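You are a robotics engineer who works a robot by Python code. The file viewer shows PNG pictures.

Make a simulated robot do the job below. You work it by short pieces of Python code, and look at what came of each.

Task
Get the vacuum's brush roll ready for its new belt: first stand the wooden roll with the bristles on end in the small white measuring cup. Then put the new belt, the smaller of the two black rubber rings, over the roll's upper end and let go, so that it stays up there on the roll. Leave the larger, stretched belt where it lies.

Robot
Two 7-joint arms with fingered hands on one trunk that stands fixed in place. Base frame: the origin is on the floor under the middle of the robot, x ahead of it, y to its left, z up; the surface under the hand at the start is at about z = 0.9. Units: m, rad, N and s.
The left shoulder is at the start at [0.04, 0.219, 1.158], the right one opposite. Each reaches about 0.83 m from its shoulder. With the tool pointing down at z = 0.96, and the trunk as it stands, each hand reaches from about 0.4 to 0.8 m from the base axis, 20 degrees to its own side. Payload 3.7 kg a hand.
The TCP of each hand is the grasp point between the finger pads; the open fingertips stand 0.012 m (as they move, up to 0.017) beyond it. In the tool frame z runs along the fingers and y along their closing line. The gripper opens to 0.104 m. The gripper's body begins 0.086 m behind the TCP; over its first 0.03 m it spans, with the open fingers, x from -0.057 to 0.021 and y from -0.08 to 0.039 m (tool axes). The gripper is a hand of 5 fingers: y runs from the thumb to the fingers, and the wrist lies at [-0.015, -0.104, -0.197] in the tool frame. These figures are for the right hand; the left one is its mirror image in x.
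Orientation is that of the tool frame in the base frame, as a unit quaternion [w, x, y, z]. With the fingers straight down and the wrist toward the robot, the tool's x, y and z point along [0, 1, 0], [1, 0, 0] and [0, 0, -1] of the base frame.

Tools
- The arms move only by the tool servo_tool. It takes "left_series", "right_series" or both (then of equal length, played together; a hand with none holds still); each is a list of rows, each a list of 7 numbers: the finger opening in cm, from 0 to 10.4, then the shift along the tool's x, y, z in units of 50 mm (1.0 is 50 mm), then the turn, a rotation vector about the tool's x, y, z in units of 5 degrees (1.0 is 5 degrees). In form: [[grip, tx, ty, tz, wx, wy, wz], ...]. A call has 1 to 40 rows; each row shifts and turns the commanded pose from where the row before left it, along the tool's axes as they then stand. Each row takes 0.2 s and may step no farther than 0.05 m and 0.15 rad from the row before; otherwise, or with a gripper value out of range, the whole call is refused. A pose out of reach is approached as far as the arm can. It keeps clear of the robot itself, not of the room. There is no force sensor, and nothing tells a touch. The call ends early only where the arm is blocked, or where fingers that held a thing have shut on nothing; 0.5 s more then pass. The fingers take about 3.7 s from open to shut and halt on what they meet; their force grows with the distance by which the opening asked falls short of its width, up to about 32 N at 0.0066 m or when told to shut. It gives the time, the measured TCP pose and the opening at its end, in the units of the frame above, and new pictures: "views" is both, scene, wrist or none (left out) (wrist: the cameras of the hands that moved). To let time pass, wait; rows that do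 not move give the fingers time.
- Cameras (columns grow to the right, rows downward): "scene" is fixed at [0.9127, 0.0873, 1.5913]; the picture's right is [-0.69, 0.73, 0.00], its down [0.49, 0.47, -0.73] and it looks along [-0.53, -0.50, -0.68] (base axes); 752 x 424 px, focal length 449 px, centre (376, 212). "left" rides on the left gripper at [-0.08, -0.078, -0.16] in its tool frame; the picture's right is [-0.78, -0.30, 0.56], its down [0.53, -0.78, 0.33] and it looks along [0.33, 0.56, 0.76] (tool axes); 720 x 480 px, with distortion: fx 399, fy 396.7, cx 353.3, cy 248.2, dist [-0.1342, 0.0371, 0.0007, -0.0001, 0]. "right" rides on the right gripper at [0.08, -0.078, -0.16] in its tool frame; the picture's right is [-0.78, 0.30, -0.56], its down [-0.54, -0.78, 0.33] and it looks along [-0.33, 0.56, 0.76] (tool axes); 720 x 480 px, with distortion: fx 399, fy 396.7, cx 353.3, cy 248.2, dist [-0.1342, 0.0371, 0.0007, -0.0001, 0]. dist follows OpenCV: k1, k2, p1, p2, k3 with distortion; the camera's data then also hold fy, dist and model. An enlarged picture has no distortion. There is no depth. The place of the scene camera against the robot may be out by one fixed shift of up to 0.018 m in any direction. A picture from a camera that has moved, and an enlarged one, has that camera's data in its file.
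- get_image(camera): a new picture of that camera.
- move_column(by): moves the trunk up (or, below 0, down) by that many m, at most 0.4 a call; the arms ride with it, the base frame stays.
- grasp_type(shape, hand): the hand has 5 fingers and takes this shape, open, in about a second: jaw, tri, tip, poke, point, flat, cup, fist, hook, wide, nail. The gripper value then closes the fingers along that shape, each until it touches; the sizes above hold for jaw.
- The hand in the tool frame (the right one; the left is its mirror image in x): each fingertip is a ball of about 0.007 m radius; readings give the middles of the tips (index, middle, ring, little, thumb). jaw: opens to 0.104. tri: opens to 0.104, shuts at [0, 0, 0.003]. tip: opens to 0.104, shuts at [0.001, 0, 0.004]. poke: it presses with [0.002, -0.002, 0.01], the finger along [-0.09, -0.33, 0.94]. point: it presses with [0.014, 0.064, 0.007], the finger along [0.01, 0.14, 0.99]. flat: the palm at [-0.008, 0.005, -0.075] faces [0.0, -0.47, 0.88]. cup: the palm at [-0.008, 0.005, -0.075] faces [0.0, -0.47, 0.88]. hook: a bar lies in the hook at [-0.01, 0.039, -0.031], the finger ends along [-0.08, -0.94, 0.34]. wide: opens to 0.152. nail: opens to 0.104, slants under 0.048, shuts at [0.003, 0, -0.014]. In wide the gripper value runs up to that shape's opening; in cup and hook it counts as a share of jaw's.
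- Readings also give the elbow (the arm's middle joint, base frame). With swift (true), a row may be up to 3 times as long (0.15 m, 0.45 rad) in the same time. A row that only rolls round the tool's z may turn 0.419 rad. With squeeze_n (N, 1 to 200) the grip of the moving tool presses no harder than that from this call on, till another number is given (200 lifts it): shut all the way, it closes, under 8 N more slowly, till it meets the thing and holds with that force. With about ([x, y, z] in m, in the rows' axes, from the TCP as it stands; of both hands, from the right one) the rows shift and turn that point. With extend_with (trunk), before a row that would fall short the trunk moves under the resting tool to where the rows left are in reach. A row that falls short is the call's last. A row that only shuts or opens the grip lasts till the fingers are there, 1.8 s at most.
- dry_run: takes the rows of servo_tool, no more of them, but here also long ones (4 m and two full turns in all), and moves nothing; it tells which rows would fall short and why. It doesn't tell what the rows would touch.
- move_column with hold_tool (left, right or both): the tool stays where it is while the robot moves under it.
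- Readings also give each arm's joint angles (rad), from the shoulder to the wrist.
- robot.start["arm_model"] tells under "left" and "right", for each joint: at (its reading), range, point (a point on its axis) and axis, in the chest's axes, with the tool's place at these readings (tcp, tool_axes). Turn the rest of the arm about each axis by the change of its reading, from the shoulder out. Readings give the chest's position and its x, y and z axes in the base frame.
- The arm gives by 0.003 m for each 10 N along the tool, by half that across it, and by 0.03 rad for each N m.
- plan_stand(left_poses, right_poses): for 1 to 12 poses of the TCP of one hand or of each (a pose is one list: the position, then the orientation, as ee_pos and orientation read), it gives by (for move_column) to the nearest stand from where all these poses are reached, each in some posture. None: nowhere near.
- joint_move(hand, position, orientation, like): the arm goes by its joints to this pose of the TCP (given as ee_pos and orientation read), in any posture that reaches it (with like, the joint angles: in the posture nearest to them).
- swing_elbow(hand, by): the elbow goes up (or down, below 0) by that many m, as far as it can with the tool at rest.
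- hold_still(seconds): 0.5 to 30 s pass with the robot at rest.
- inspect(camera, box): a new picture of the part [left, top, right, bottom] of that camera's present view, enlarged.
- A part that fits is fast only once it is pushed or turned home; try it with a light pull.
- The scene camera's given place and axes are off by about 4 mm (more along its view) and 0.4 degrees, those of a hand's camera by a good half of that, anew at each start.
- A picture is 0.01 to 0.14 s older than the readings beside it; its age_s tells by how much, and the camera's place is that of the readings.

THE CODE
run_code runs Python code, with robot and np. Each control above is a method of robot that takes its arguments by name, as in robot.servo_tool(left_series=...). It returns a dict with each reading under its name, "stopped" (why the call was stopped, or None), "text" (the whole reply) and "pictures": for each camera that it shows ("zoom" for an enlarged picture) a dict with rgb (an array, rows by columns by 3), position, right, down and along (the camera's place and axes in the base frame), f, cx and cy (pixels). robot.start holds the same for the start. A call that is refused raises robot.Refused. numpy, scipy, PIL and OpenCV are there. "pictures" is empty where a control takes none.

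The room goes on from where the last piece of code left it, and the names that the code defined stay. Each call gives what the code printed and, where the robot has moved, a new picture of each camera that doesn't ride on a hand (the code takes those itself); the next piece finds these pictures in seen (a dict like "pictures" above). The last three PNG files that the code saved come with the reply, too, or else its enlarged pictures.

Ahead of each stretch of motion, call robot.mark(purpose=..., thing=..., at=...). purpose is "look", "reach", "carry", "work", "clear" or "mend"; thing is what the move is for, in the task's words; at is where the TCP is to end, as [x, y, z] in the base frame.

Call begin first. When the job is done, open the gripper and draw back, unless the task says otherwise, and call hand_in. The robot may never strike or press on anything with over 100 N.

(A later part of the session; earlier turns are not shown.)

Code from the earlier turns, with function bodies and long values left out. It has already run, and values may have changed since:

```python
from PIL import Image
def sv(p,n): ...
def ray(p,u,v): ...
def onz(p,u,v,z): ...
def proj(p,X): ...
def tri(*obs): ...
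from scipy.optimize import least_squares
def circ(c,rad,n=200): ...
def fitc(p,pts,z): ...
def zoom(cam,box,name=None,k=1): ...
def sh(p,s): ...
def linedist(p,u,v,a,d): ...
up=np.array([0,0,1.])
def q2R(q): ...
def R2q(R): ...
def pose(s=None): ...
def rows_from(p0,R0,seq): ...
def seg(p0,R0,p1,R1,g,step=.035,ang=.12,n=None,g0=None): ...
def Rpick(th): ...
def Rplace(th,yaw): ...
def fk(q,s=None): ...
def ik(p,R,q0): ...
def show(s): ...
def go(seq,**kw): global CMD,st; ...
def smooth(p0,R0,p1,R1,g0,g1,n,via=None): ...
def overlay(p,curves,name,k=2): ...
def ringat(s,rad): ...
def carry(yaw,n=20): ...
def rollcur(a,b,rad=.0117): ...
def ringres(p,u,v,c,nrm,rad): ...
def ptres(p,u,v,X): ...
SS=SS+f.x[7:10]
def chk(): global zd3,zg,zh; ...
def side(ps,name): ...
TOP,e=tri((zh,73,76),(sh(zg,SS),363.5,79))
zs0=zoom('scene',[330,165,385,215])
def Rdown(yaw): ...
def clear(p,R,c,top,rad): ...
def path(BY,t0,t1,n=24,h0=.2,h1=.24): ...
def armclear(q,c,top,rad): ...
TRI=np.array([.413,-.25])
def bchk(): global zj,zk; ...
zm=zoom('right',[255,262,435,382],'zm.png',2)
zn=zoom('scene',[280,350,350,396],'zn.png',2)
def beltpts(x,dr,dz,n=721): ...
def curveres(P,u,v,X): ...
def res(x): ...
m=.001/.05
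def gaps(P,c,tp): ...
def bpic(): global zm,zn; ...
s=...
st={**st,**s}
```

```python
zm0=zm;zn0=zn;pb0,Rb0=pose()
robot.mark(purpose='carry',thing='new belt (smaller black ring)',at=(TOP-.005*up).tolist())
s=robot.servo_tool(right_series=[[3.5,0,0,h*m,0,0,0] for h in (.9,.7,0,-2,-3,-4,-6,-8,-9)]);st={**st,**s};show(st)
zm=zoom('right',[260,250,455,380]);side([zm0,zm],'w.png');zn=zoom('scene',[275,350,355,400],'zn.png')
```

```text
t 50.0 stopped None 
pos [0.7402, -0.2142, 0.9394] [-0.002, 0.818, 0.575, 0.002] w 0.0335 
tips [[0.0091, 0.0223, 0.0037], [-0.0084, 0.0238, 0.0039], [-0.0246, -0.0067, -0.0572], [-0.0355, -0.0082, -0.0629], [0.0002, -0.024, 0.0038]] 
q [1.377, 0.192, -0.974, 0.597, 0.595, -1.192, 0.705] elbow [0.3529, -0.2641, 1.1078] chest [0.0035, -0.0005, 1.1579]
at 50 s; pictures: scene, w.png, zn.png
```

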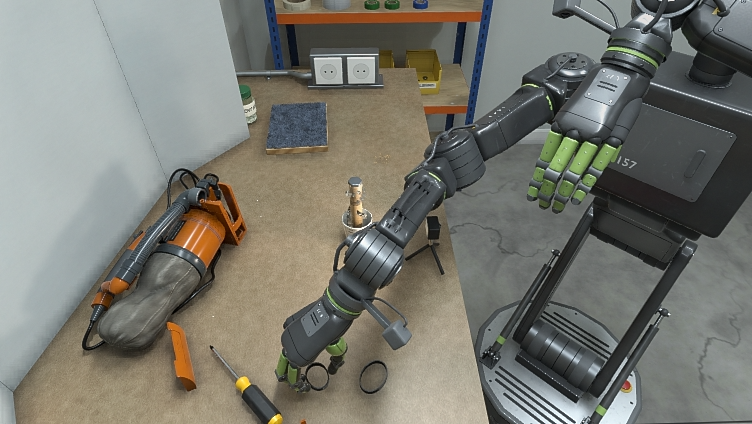

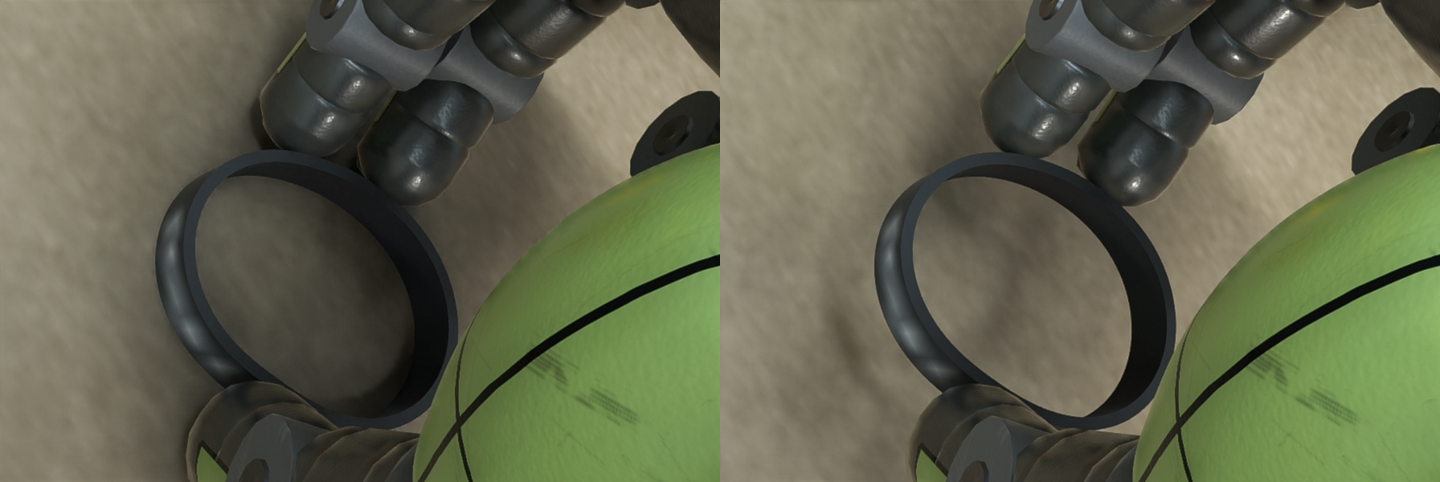

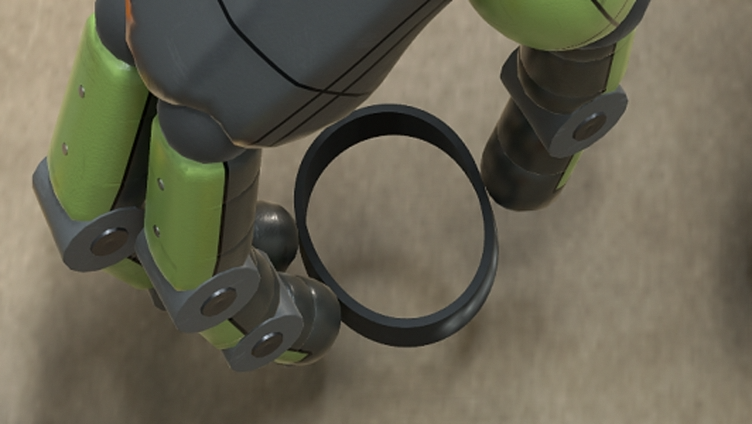

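```python
s=robot.hold_still(seconds=1.5);st={**st,**s}
zm2=zoom('right',[260,250,455,380]);side([zm,zm2],'w.png')
Z=sh(zs0,SS);c1=onz(Z,296,141,TOP[2]);c2=onz(Z,415.5,131,TOP[2]);print('hex',np.linalg.norm(c1-c2),np.degrees(np.arctan2(*(c1-c2)[[1,0]])))
p0,R0=pose();RY=-14;R1=Rdown(RY);BL=np.array([-.002,.0005,.0115])
H=TOP+.016*up-R1.apply(BL)
seq=smooth(p0,R0,H,R1,3.5,3.5,22,via=[p0+np.array([-.01,-.01,.17]),H+np.array([.05,.035,.07])])
q=np.array(st['right_joint angles'])
for g,p,R in seq+[(3.5,H-.03*up,R1)]:
    q,e=ik(p,R,q);print(p.round(3),'hand %.3f %.3f arm %.3f %.3f'%(clear(p,R,TOP[:2],1.052,.021),clear(p,R,TRI,1.015,.035),armclear(q,TOP[:2],1.052,.021),armclear(q,TRI,1.015,.035)),q.round(2),fk(q)[2][3].round(2))
print(robot.dry_run(right_series=rows_from(p0,R0,seq+[(3.5,H-.03*up,R1),(3.5,H+.08*up,R1)]))['text'])
```

```text
hex 0.02665193331454222 -38.98650270413418
[ 0.739 -0.215  0.953] hand 0.215 0.186 arm 0.094 0.049 [ 1.39  0.21 -0.97  0.62  0.61 -1.22  0.69] [ 0.35 -0.27  1.11]
[ 0.736 -0.217  0.968] hand 0.218 0.193 arm 0.094 0.055 [ 1.41  0.23 -0.96  0.65  0.62 -1.25  0.69] [ 0.35 -0.27  1.12]
[ 0.732 -0.22   0.984] hand 0.221 0.200 arm 0.093 0.061 [ 1.42  0.25 -0.95  0.7   0.63 -1.3   0.68] [ 0.35 -0.28  1.12]
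[ 0.726 -0.225  1.002] hand 0.223 0.206 arm 0.092 0.067 [ 1.43  0.28 -0.95  0.76  0.64 -1.35  0.68] [ 0.35 -0.29  1.13]
[ 0.717 -0.231  1.019] hand 0.224 0.213 arm 0.090 0.074 [ 1.44  0.32 -0.94  0.84  0.65 -1.4   0.68] [ 0.35 -0.3   1.13]
[ 0.706 -0.239  1.036] hand 0.220 0.212 arm 0.088 0.081 [ 1.45  0.37 -0.92  0.92  0.67 -1.46  0.68] [ 0.34 -0.32  1.13]
[ 0.692 -0.248  1.052] hand 0.214 0.200 arm 0.087 0.090 [ 1.45  0.42 -0.91  1.01  0.69 -1.51  0.69] [ 0.34 -0.33  1.13]
[ 0.676 -0.259  1.067] hand 0.202 0.186 arm 0.087 0.100 [ 1.45  0.48 -0.89  1.1   0.71 -1.57  0.69] [ 0.33 -0.35  1.14]
[ 0.658 -0.271  1.08 ] hand 0.182 0.173 arm 0.088 0.111 [ 1.44  0.54 -0.87  1.2   0.74 -1.62  0.69] [ 0.32 -0.37  1.14]
[ 0.639 -0.284  1.091] hand 0.161 0.161 arm 0.092 0.124 [ 1.44  0.6  -0.85  1.29  0.77 -1.67  0.69] [ 0.31 -0.38  1.14]
[ 0.618 -0.298  1.1  ] hand 0.140 0.149 arm 0.098 0.138 [ 1.42  0.66 -0.82  1.38  0.8  -1.71  0.69] [ 0.3  -0.4   1.13]
[ 0.597 -0.312  1.107] hand 0.119 0.139 arm 0.107 0.152 [ 1.41  0.73 -0.79  1.47  0.84 -1.75  0.7 ] [ 0.29 -0.42  1.13]
[ 0.577 -0.326  1.111] hand 0.100 0.131 arm 0.116 0.166 [ 1.39  0.8  -0.76  1.55  0.88 -1.78  0.7 ] [ 0.27 -0.43  1.13]
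[ 0.557 -0.339  1.113] hand 0.082 0.126 arm 0.128 0.180 [ 1.36  0.86 -0.73  1.62  0.92 -1.79  0.7 ] [ 0.26 -0.45  1.13]
[ 0.538 -0.352  1.113] hand 0.068 0.122 arm 0.140 0.193 [ 1.34  0.93 -0.7   1.68  0.96 -1.8   0.7 ] [ 0.24 -0.46  1.13]
[ 0.521 -0.363  1.111] hand 0.056 0.119 arm 0.151 0.204 [ 1.3   0.99 -0.68  1.74  1.   -1.79  0.7 ] [ 0.22 -0.48  1.13]
[ 0.507 -0.373  1.107] hand 0.048 0.118 arm 0.160 0.210 [ 1.27  1.05 -0.65  1.79  1.04 -1.78  0.7 ] [ 0.21 -0.49  1.12]
[ 0.494 -0.381  1.102] hand 0.041 0.117 arm 0.156 0.208 [ 1.23  1.11 -0.63  1.83  1.07 -1.76  0.7 ] [ 0.19 -0.5   1.12]
[ 0.484 -0.388  1.097] hand 0.036 0.116 arm 0.152 0.206 [ 1.19  1.16 -0.61  1.86  1.1  -1.73  0.7 ] [ 0.18 -0.5   1.12]
[ 0.476 -0.394  1.091] hand 0.031 0.116 arm 0.147 0.203 [ 1.16  1.2  -0.6   1.89  1.12 -1.7   0.7 ] [ 0.16 -0.51  1.12]
[ 0.47  -0.398  1.085] hand 0.028 0.115 arm 0.143 0.200 [ 1.13  1.24 -0.59  1.91  1.14 -1.67  0.7 ] [ 0.15 -0.51  1.12]
[ 0.466 -0.401  1.08 ] hand 0.025 0.115 arm 0.139 0.197 [ 1.1   1.27 -0.59  1.93  1.15 -1.64  0.7 ] [ 0.14 -0.52  1.13]
[ 0.466 -0.401  1.05 ] hand 0.014 0.103 arm 0.110 0.170 [ 1.01  1.31 -0.61  1.96  1.14 -1.54  0.74] [ 0.13 -0.52  1.12]
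every row is in reach
right fingertips at the last pose, as now bent (base frame): [[0.489, -0.396, 1.155], [0.486, -0.413, 1.155], [0.452, -0.421, 1.216], [0.449, -0.432, 1.222], [0.442, -0.393, 1.155]]
at 51 s; pictures: scene, w.png
```

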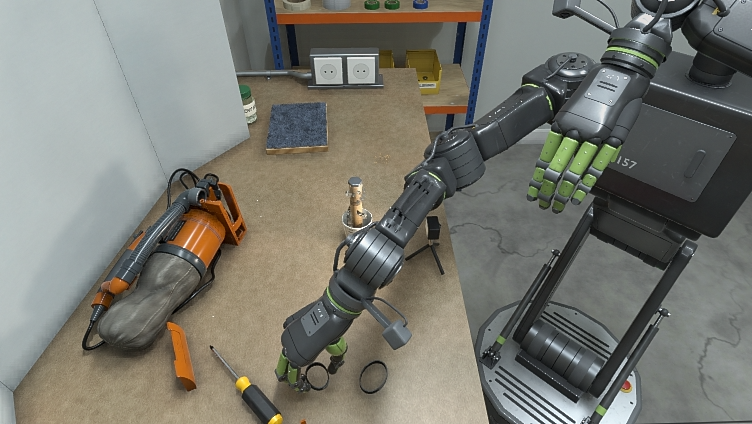

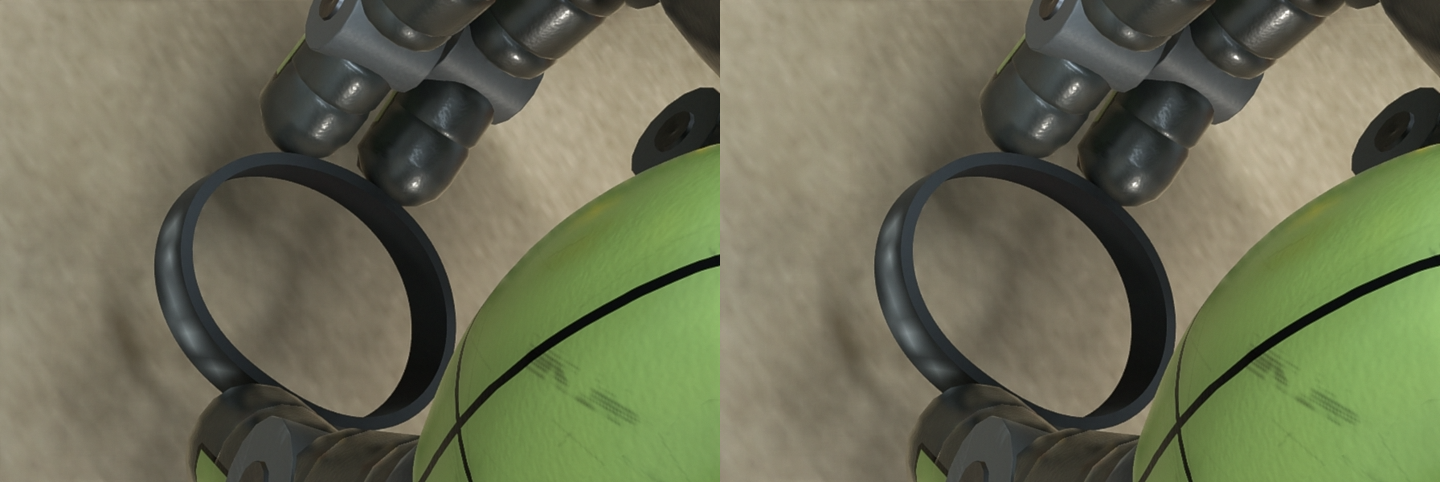

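```python
s=go(seq)
def rpic():
    global zm,zn
    zm=zoom('right',[260,255,440,375]);zn=zoom('scene',[320,155,392,200])
    for z_,n_ in ((zm,'zm.png'),(zn,'zn.png')):
        im=np.asarray(z_['rgb']).astype(float);Image.fromarray(np.clip(255*(im/255)**.7,0,255).astype('uint8')).resize((im.shape[1]*2,im.shape[0]*2),Image.LANCZOS).save(n_)
rpic()
```

```text
t 56.3 stopped None 
pos [0.4662, -0.4009, 1.0773] [0.003, 0.789, 0.614, 0.001] w 0.0335 
tips [[0.0091, 0.0223, 0.0037], [-0.0084, 0.0238, 0.0039], [-0.0246, -0.0067, -0.0572], [-0.0355, -0.0082, -0.0629], [0.0002, -0.024, 0.0038]] 
q [1.159, 1.278, -0.665, 1.941, 1.159, -1.628, 0.733] elbow [0.1402, -0.5173, 1.1337] chest [0.0008, -0.0031, 1.1574]
err mm [ 0.1407 -0.3859 -2.9732] deg [-0.2004 -0.302  -0.2199]
at 56 s; pictures: scene, zm.png, zn.png
```

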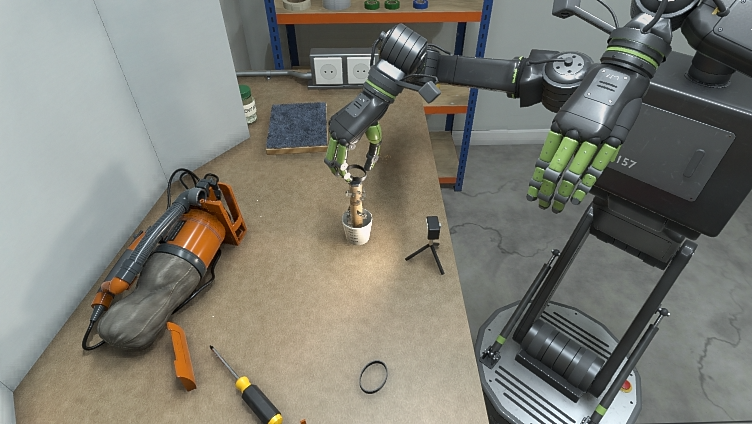

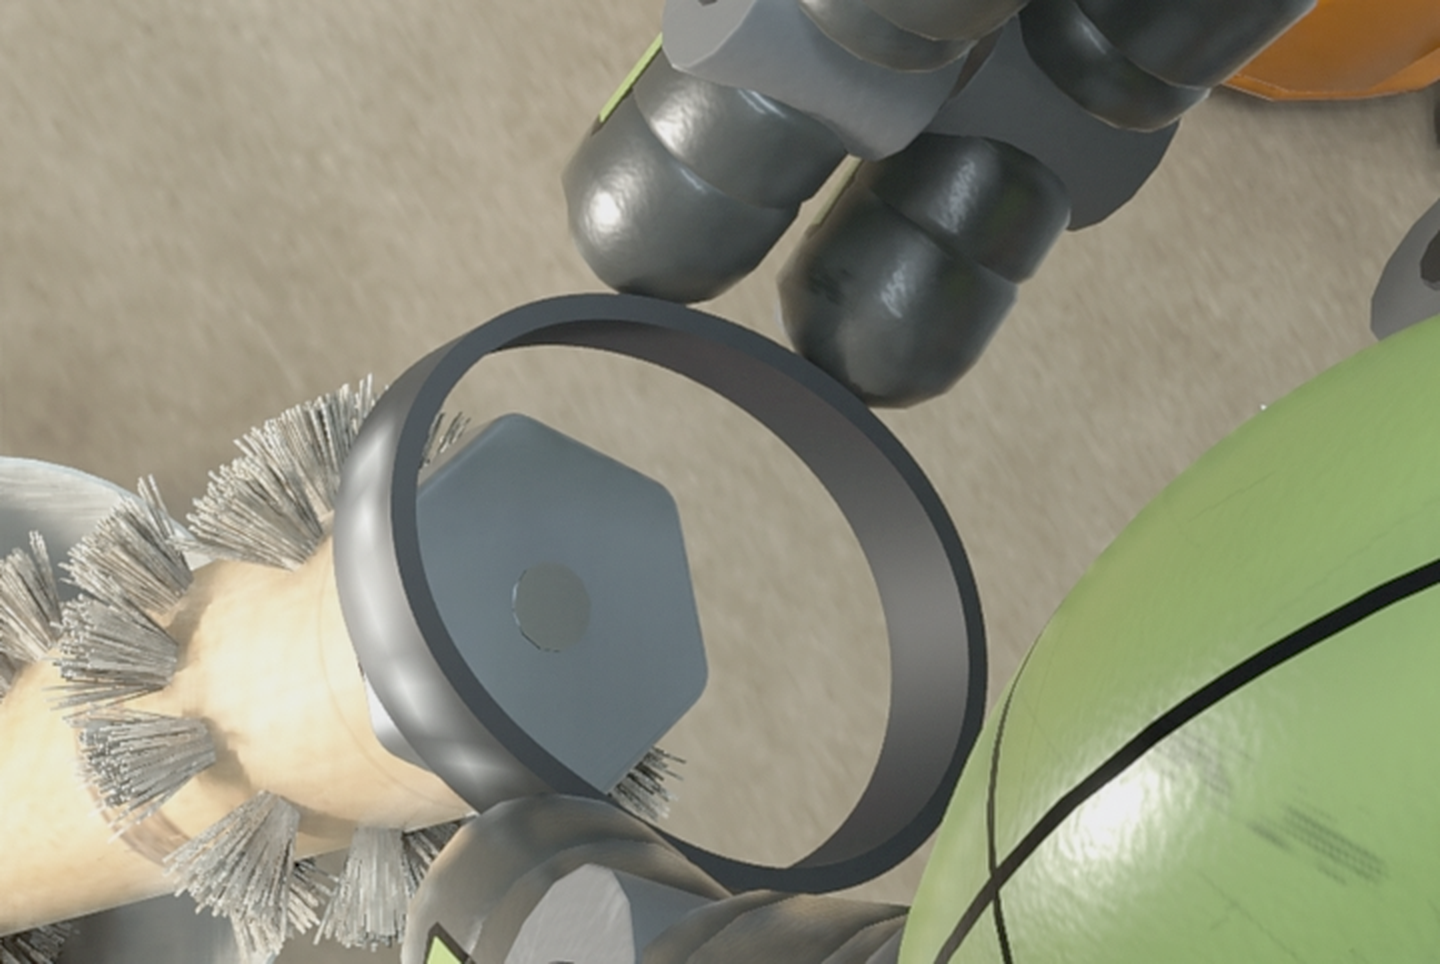

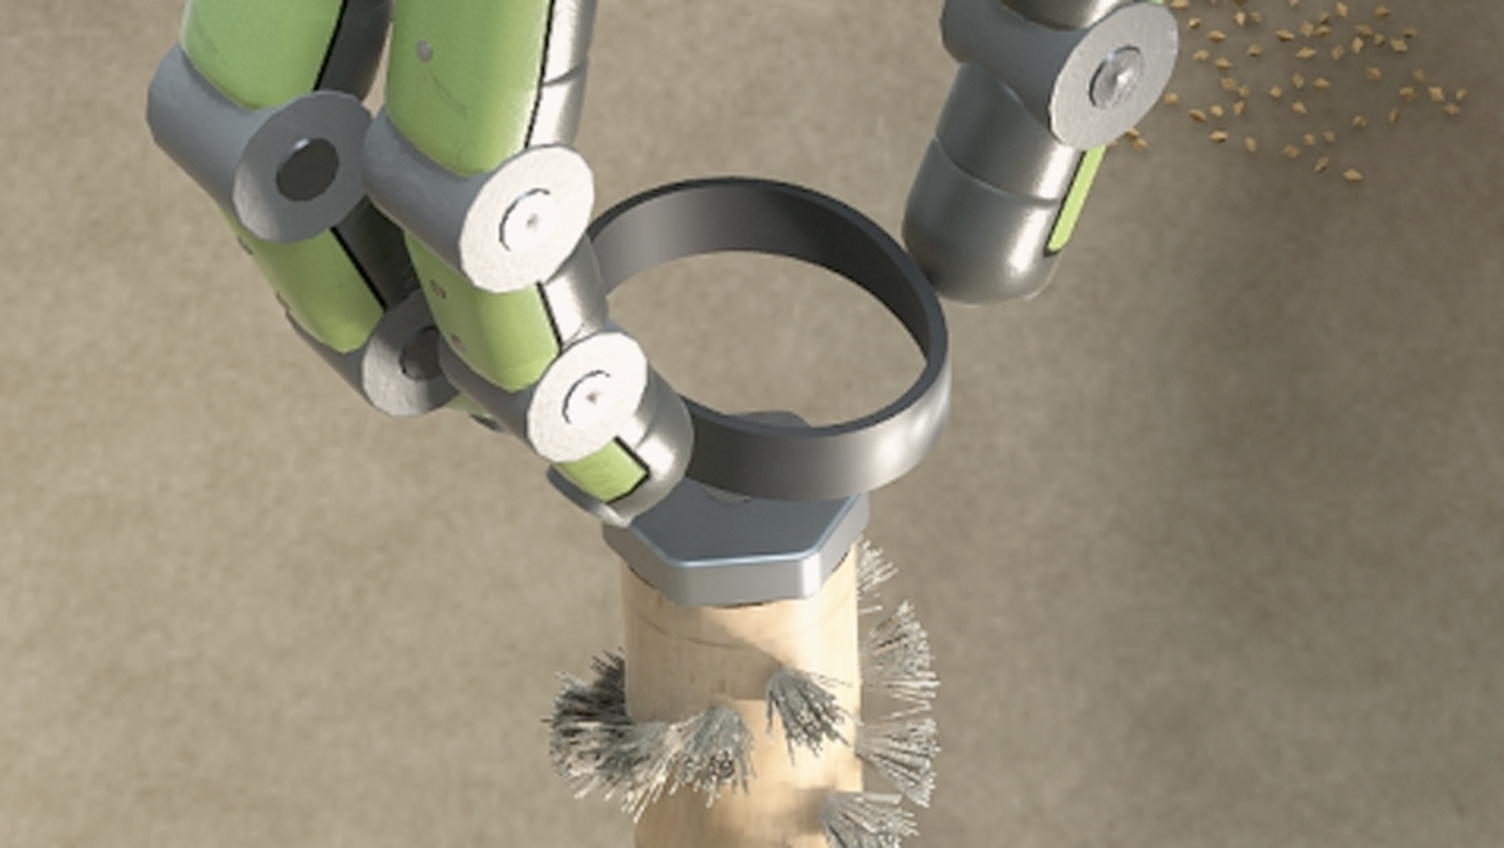

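```python
def fitbelt(Dm,Dn,topm,topn,x0=None):
    p,R=pose()
    def res(x):
        o=[];Z=sh(zn,SS+x[8:11])
        for P,D in ((zm,Dm),(Z,Dn)):
            for (dr,dz),pts_ in D.items():
                X=p+R.apply(beltpts(x,dr,dz,361));o+=[curveres(P,u/2-.25,v/2-.25,X) for u,v in pts_]
        T=p+R.apply(x[11:14]);o+=list(2*np.array(ptres(zm,topm[0]/2-.25,topm[1]/2-.25,T)+ptres(sh(topn[0],SS+x[8:11]),*topn[1:],T)))
        return np.r_[o,x[8:11]*.1,(x[6]+x[7]-.04)*.5]*1000
    f=least_squares(res,[-.002,0,.007,0,0,0,.022,.017,0,0,0,0,0,.02],x_scale=[.001]*3+[.05]*3+[.001]*8,jac=lambda x:np.stack([(res(x+e)-res(x-e))/2/e.sum() for e in np.diag([1e-4]*3+[5e-3]*3+[1e-4]*8)],1))
    print(f.x,'rms',f.fun.std().round(2),'\ncap - belt (tool mm)',((f.x[11:14]-f.x[:3])*1000).round(1));return f.x
Dm={(0,-.004):[(590,293),(800,356),(960,555),(988,680),(790,893),(470,718),(392,520),(450,350)],
(-.0018,-.004):[(600,320),(790,378),(940,560),(968,670),(770,868),(490,700),(416,510),(485,355),(600,790)],
(-.0018,.004):[(560,344),(770,430),(891,660),(830,840)],(0,.004):[(335,540),(400,740)]}
Dn={(0,-.004):[(735,177),(620,208),(860,212),(948,345),(890,419),(800,438),(710,420)],(-.0018,-.004):[(930,345),(800,427),(880,410)],(-.0018,.004):[(740,250),(640,272),(860,288)],(0,.004):[(800,501),(900,475),(710,484)]}
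print(proj(zn,onz(zs0,356,133,1.05))*2)
xb=fitbelt(Dm,Dn,(552,606),(zs0,356,133))
```

```text
[[735.4496 484.1225]]
[-0.0021 -0.0048  0.0027 -0.0081 -0.0052  0.016   0.0222  0.0171 -0.0008
 -0.0002  0.0047 -0.0029 -0.0016  0.0207] rms 0.22 
cap - belt (tool mm) [-0.8  3.2 18. ]
at 56 s; pictures: none, as the robot has not moved
```

```python
s=robot.servo_tool(right_series=[[3.5,-.3*m,1.4*m,3*m,0,0,0],[3.5,-.3*m,1.2*m,3.5*m,0,0,0],[3.5,-.2*m,.8*m,3.5*m,0,0,0]]);st={**st,**s};show(st)
rpic()
```

```text
t 57.3 stopped None 
pos [0.4687, -0.4016, 1.0684] [0.002, 0.789, 0.614, 0.0] w 0.0335 
tips [[0.0091, 0.0223, 0.0037], [-0.0084, 0.0238, 0.0039], [-0.0246, -0.0067, -0.0572], [-0.0355, -0.0082, -0.0629], [0.0002, -0.024, 0.0038]] 
q [1.133, 1.283, -0.672, 1.937, 1.148, -1.597, 0.733] elbow [0.1393, -0.52, 1.1288] chest [0.001, -0.003, 1.1574]
at 57 s; pictures: scene, zm.png, zn.png
```

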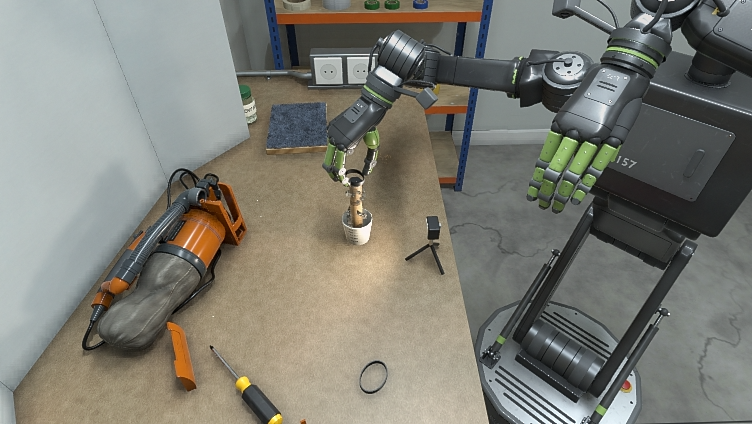

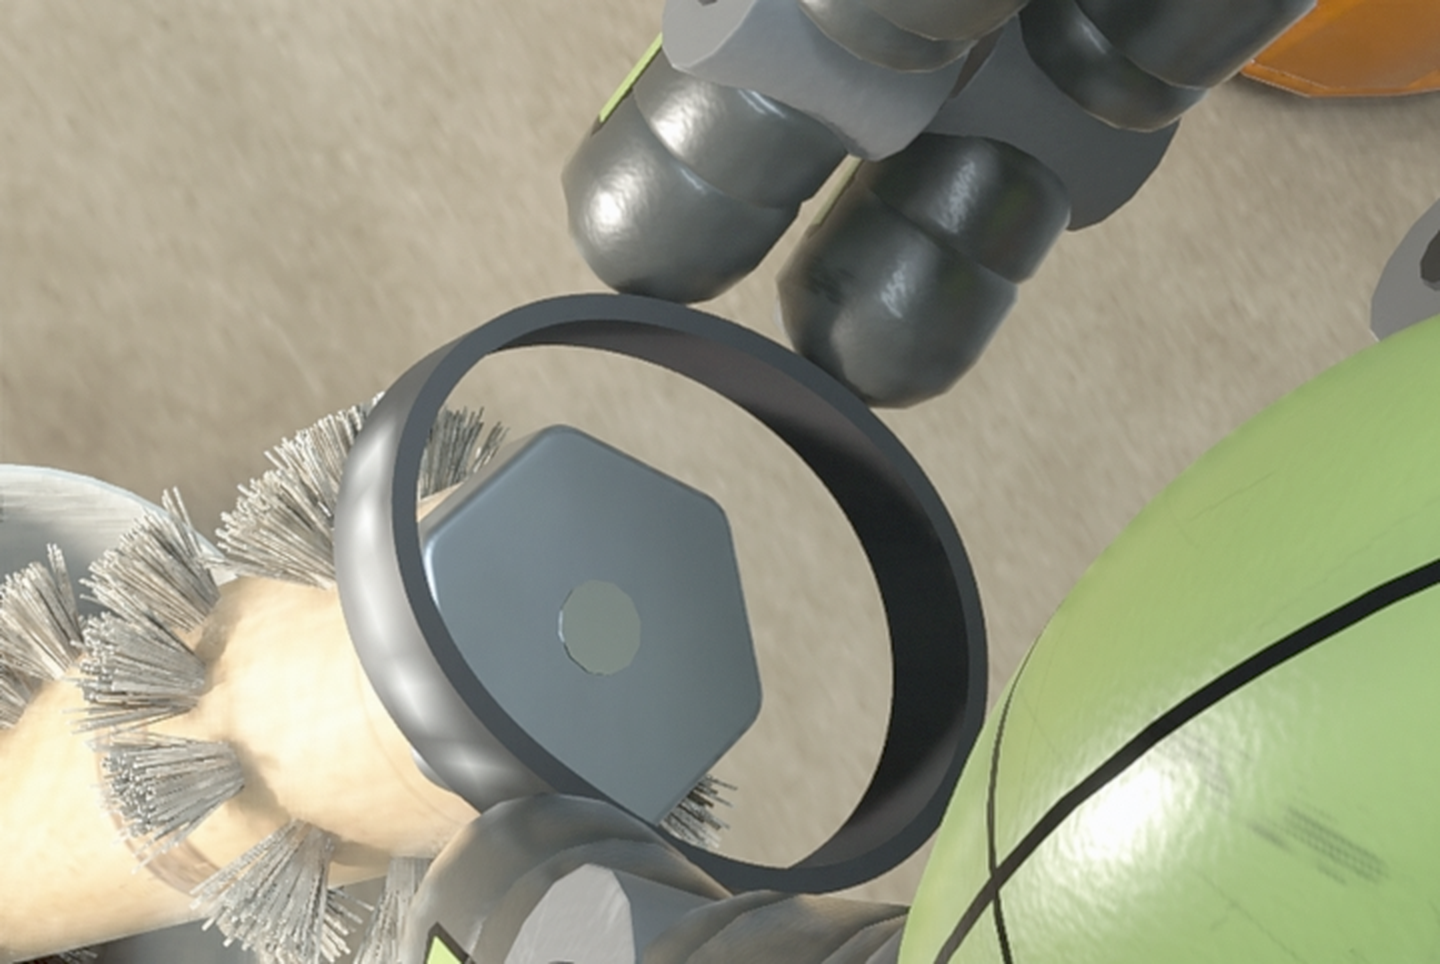

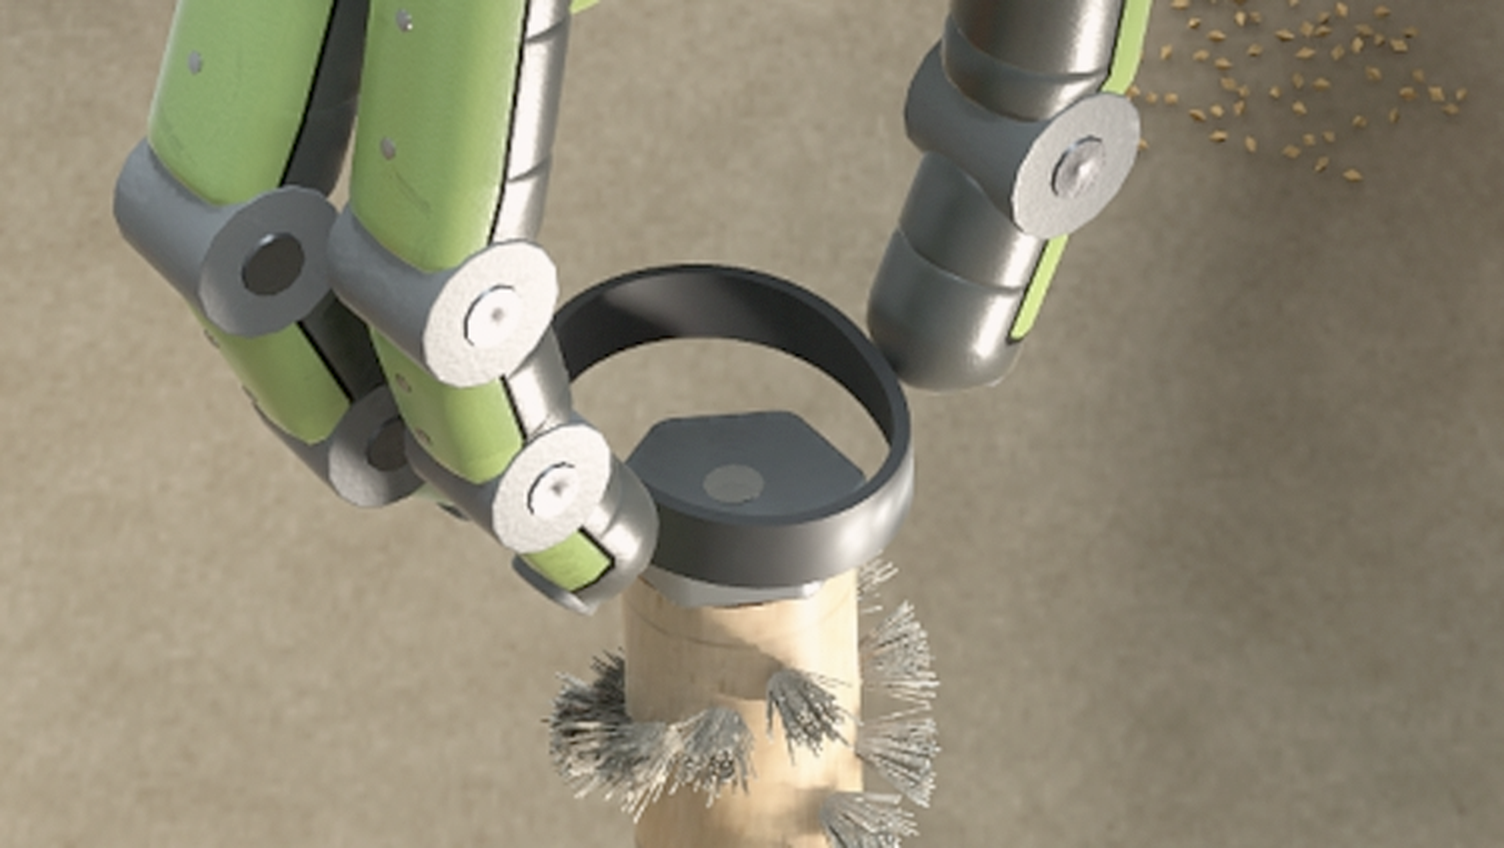

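```python
Dn2={k:[(u-36,v+87) for u,v in w] for k,w in Dn.items()}
xb=fitbelt(Dm,Dn2,(600,627),(zn,367,241.5))
e=(xb[11:14]-xb[:3])*1000
if abs(e[1])<1.5 and abs(e[0])<2.5:
    s=robot.servo_tool(right_series=[[3.5,e[0]/2*m,e[1]/2*m,2*m,0,0,0]]*2+[[3.5,0,0,2.5*m,0,0,0]]*3);st={**st,**s};show(st)
    rpic()
```

```text
[-0.0022 -0.0028  0.0035 -0.0131  0.0028  0.0098  0.0223  0.0171 -0.0007
 -0.0003  0.0042 -0.0021 -0.0034  0.0115] rms 0.21 
cap - belt (tool mm) [ 0.1 -0.6  8. ]
t 58.5 stopped None 
pos [0.4689, -0.4018, 1.0579] [0.002, 0.789, 0.614, 0.0] w 0.0335 
tips [[0.0091, 0.0223, 0.0037], [-0.0084, 0.0238, 0.0039], [-0.0246, -0.0067, -0.0572], [-0.0355, -0.0082, -0.0629], [0.0002, -0.024, 0.0038]] 
q [1.1, 1.302, -0.677, 1.955, 1.143, -1.562, 0.747] elbow [0.1346, -0.5235, 1.1293] chest [0.0009, -0.0031, 1.1574]
at 59 s; pictures: scene, zm.png, zn.png
```

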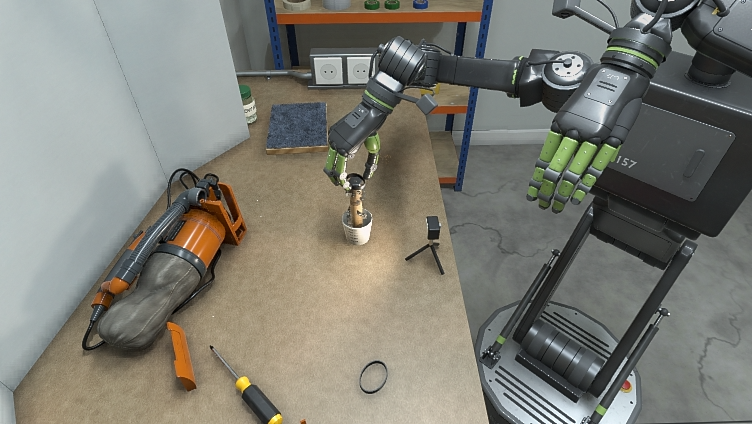

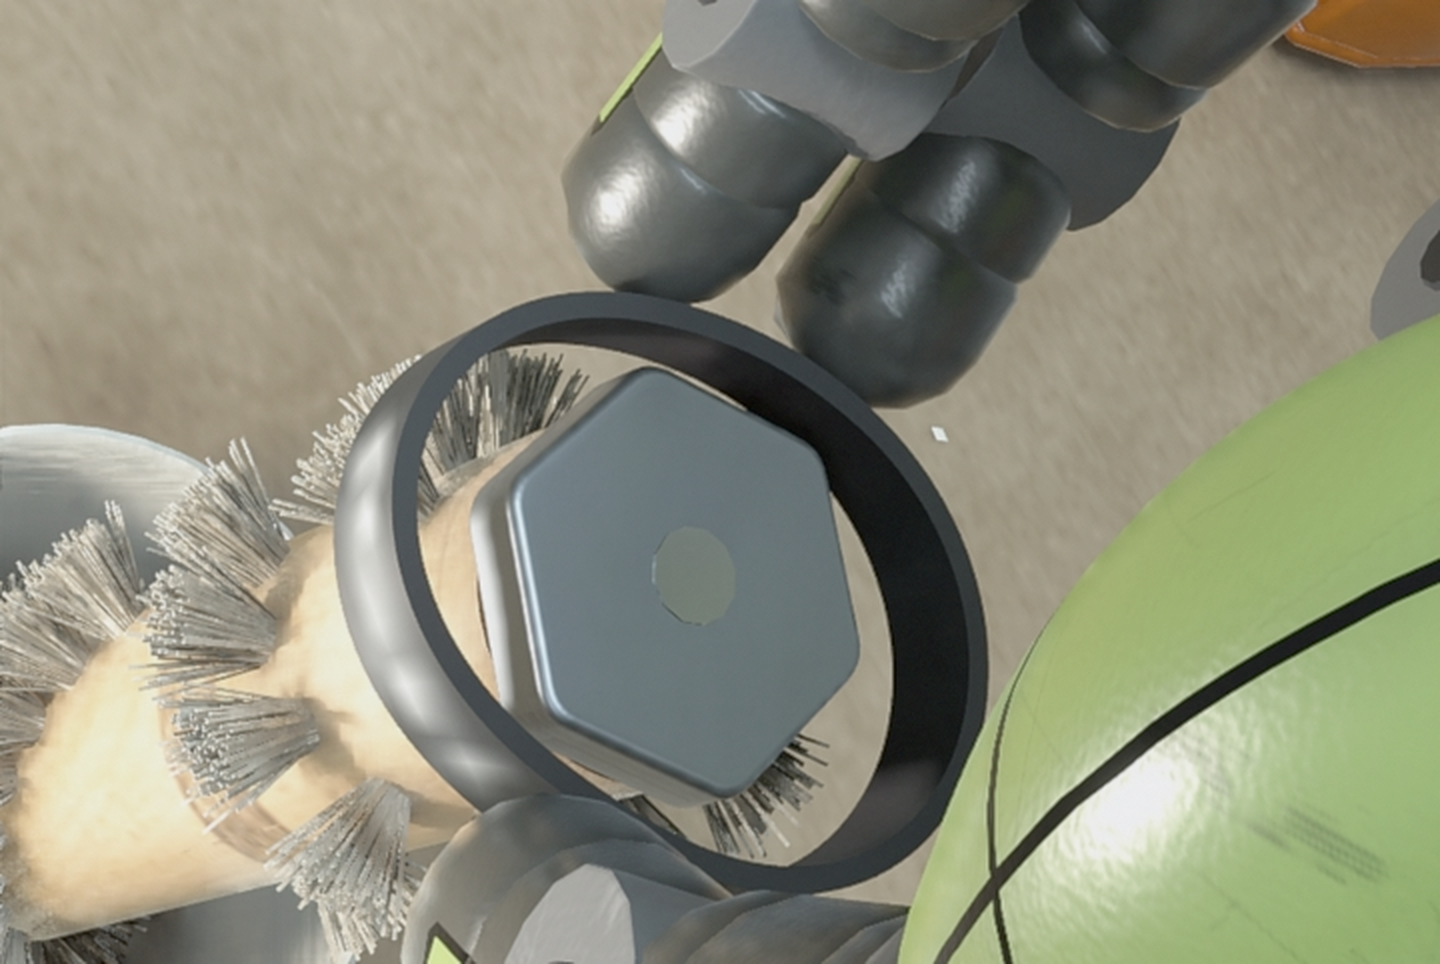

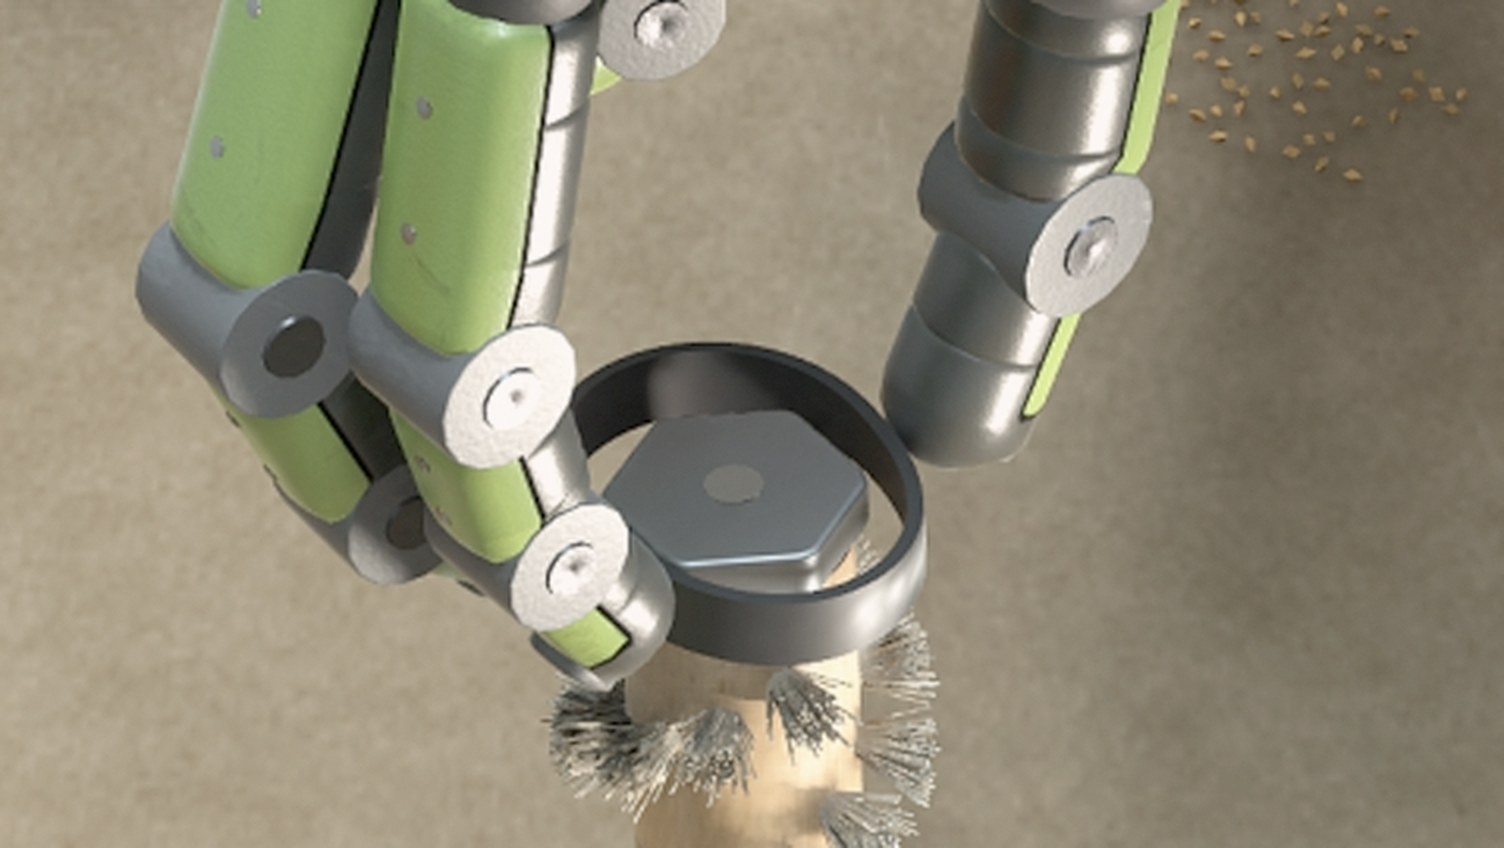

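```python
s=robot.servo_tool(right_series=[[3.5,0,0,2*m,0,0,0],[3.5,0,0,2*m,0,0,0],[3.5,0,0,1.3*m,0,0,0]]);st={**st,**s};show(st)
rpic()
```

```text
t 60.1 stopped None 
pos [0.4689, -0.4005, 1.0514] [0.002, 0.79, 0.614, 0.001] w 0.0335 
tips [[0.0091, 0.0223, 0.0037], [-0.0084, 0.0238, 0.0039], [-0.0246, -0.0067, -0.0572], [-0.0355, -0.0082, -0.0629], [0.0002, -0.024, 0.0038]] 
q [1.084, 1.306, -0.681, 1.962, 1.136, -1.545, 0.757] elbow [0.1331, -0.5179, 1.1273] chest [0.0009, -0.003, 1.1574]
at 60 s; pictures: scene, zm.png, zn.png
```

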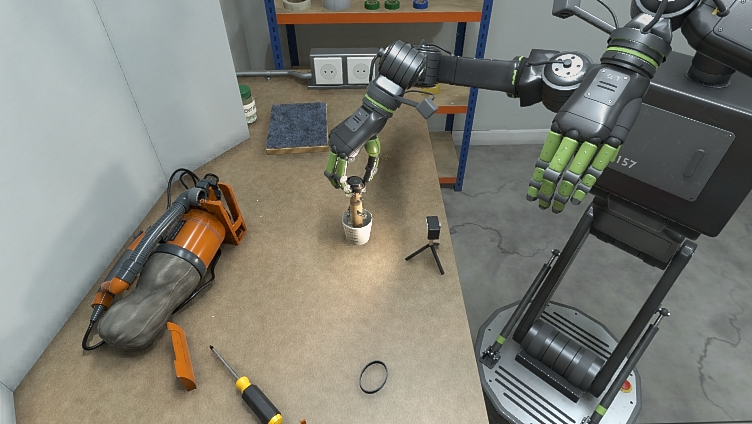

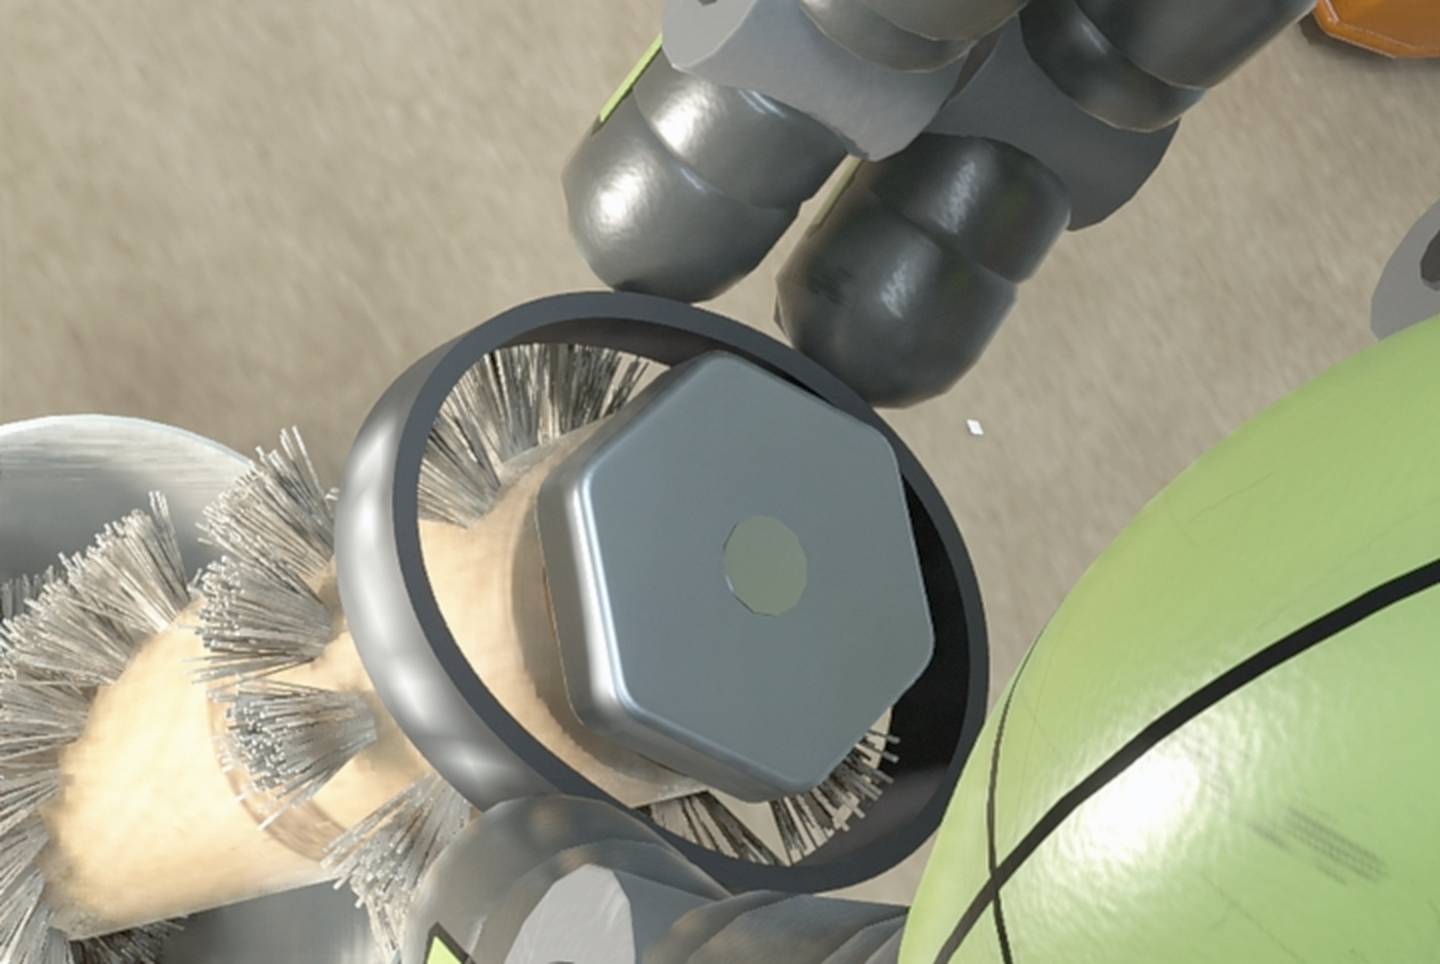

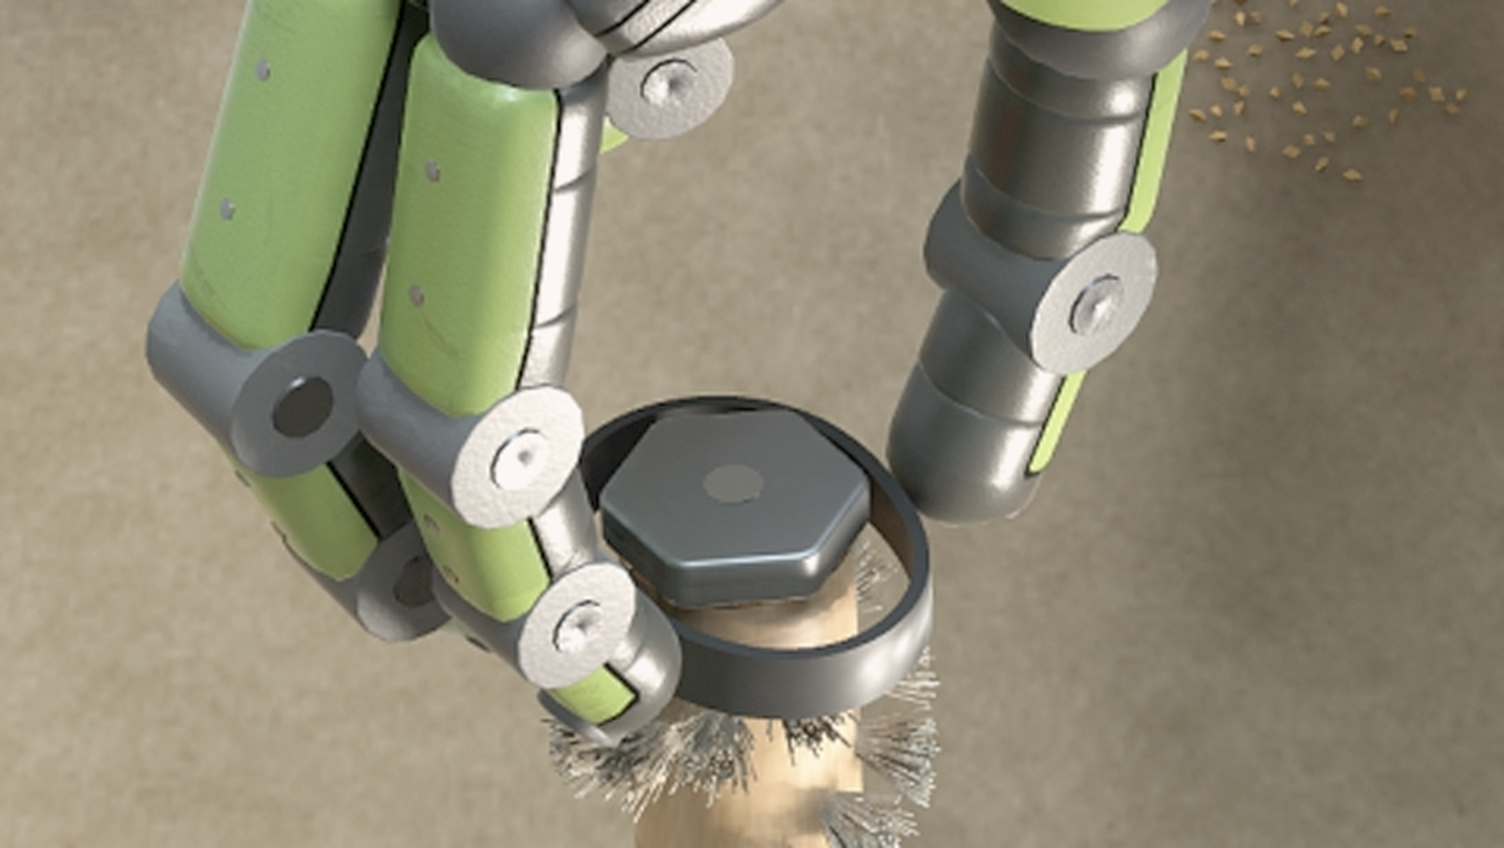

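```python
p0,R0=pose();END=p0+np.array([-.07,-.03,.16])
robot.mark(purpose='clear',thing='new belt (smaller black ring)',at=END.tolist())
s=robot.servo_tool(right_series=[[4.0,0,0,0,0,0,0],[6.5,0,0,0,0,0,0]]);st={**st,**s};show(st)
zm=zoom('right',[200,220,470,400],'zm.png');zn=zoom('scene',[300,160,420,250],'zn.png',2)
```

```text
t 61.4 stopped None 
pos [0.4693, -0.4005, 1.0512] [0.001, 0.789, 0.614, 0.001] w 0.0631 
tips [[0.0089, 0.0402, 0.0046], [-0.0082, 0.0401, 0.0038], [-0.0251, -0.0074, -0.0563], [-0.036, -0.008, -0.0614], [0.0002, -0.0406, 0.0021]] 
q [1.086, 1.304, -0.681, 1.96, 1.136, -1.546, 0.754] elbow [0.1323, -0.5242, 1.1262] chest [0.0009, -0.003, 1.1574]
at 61 s; pictures: scene, zm.png, zn.png
```

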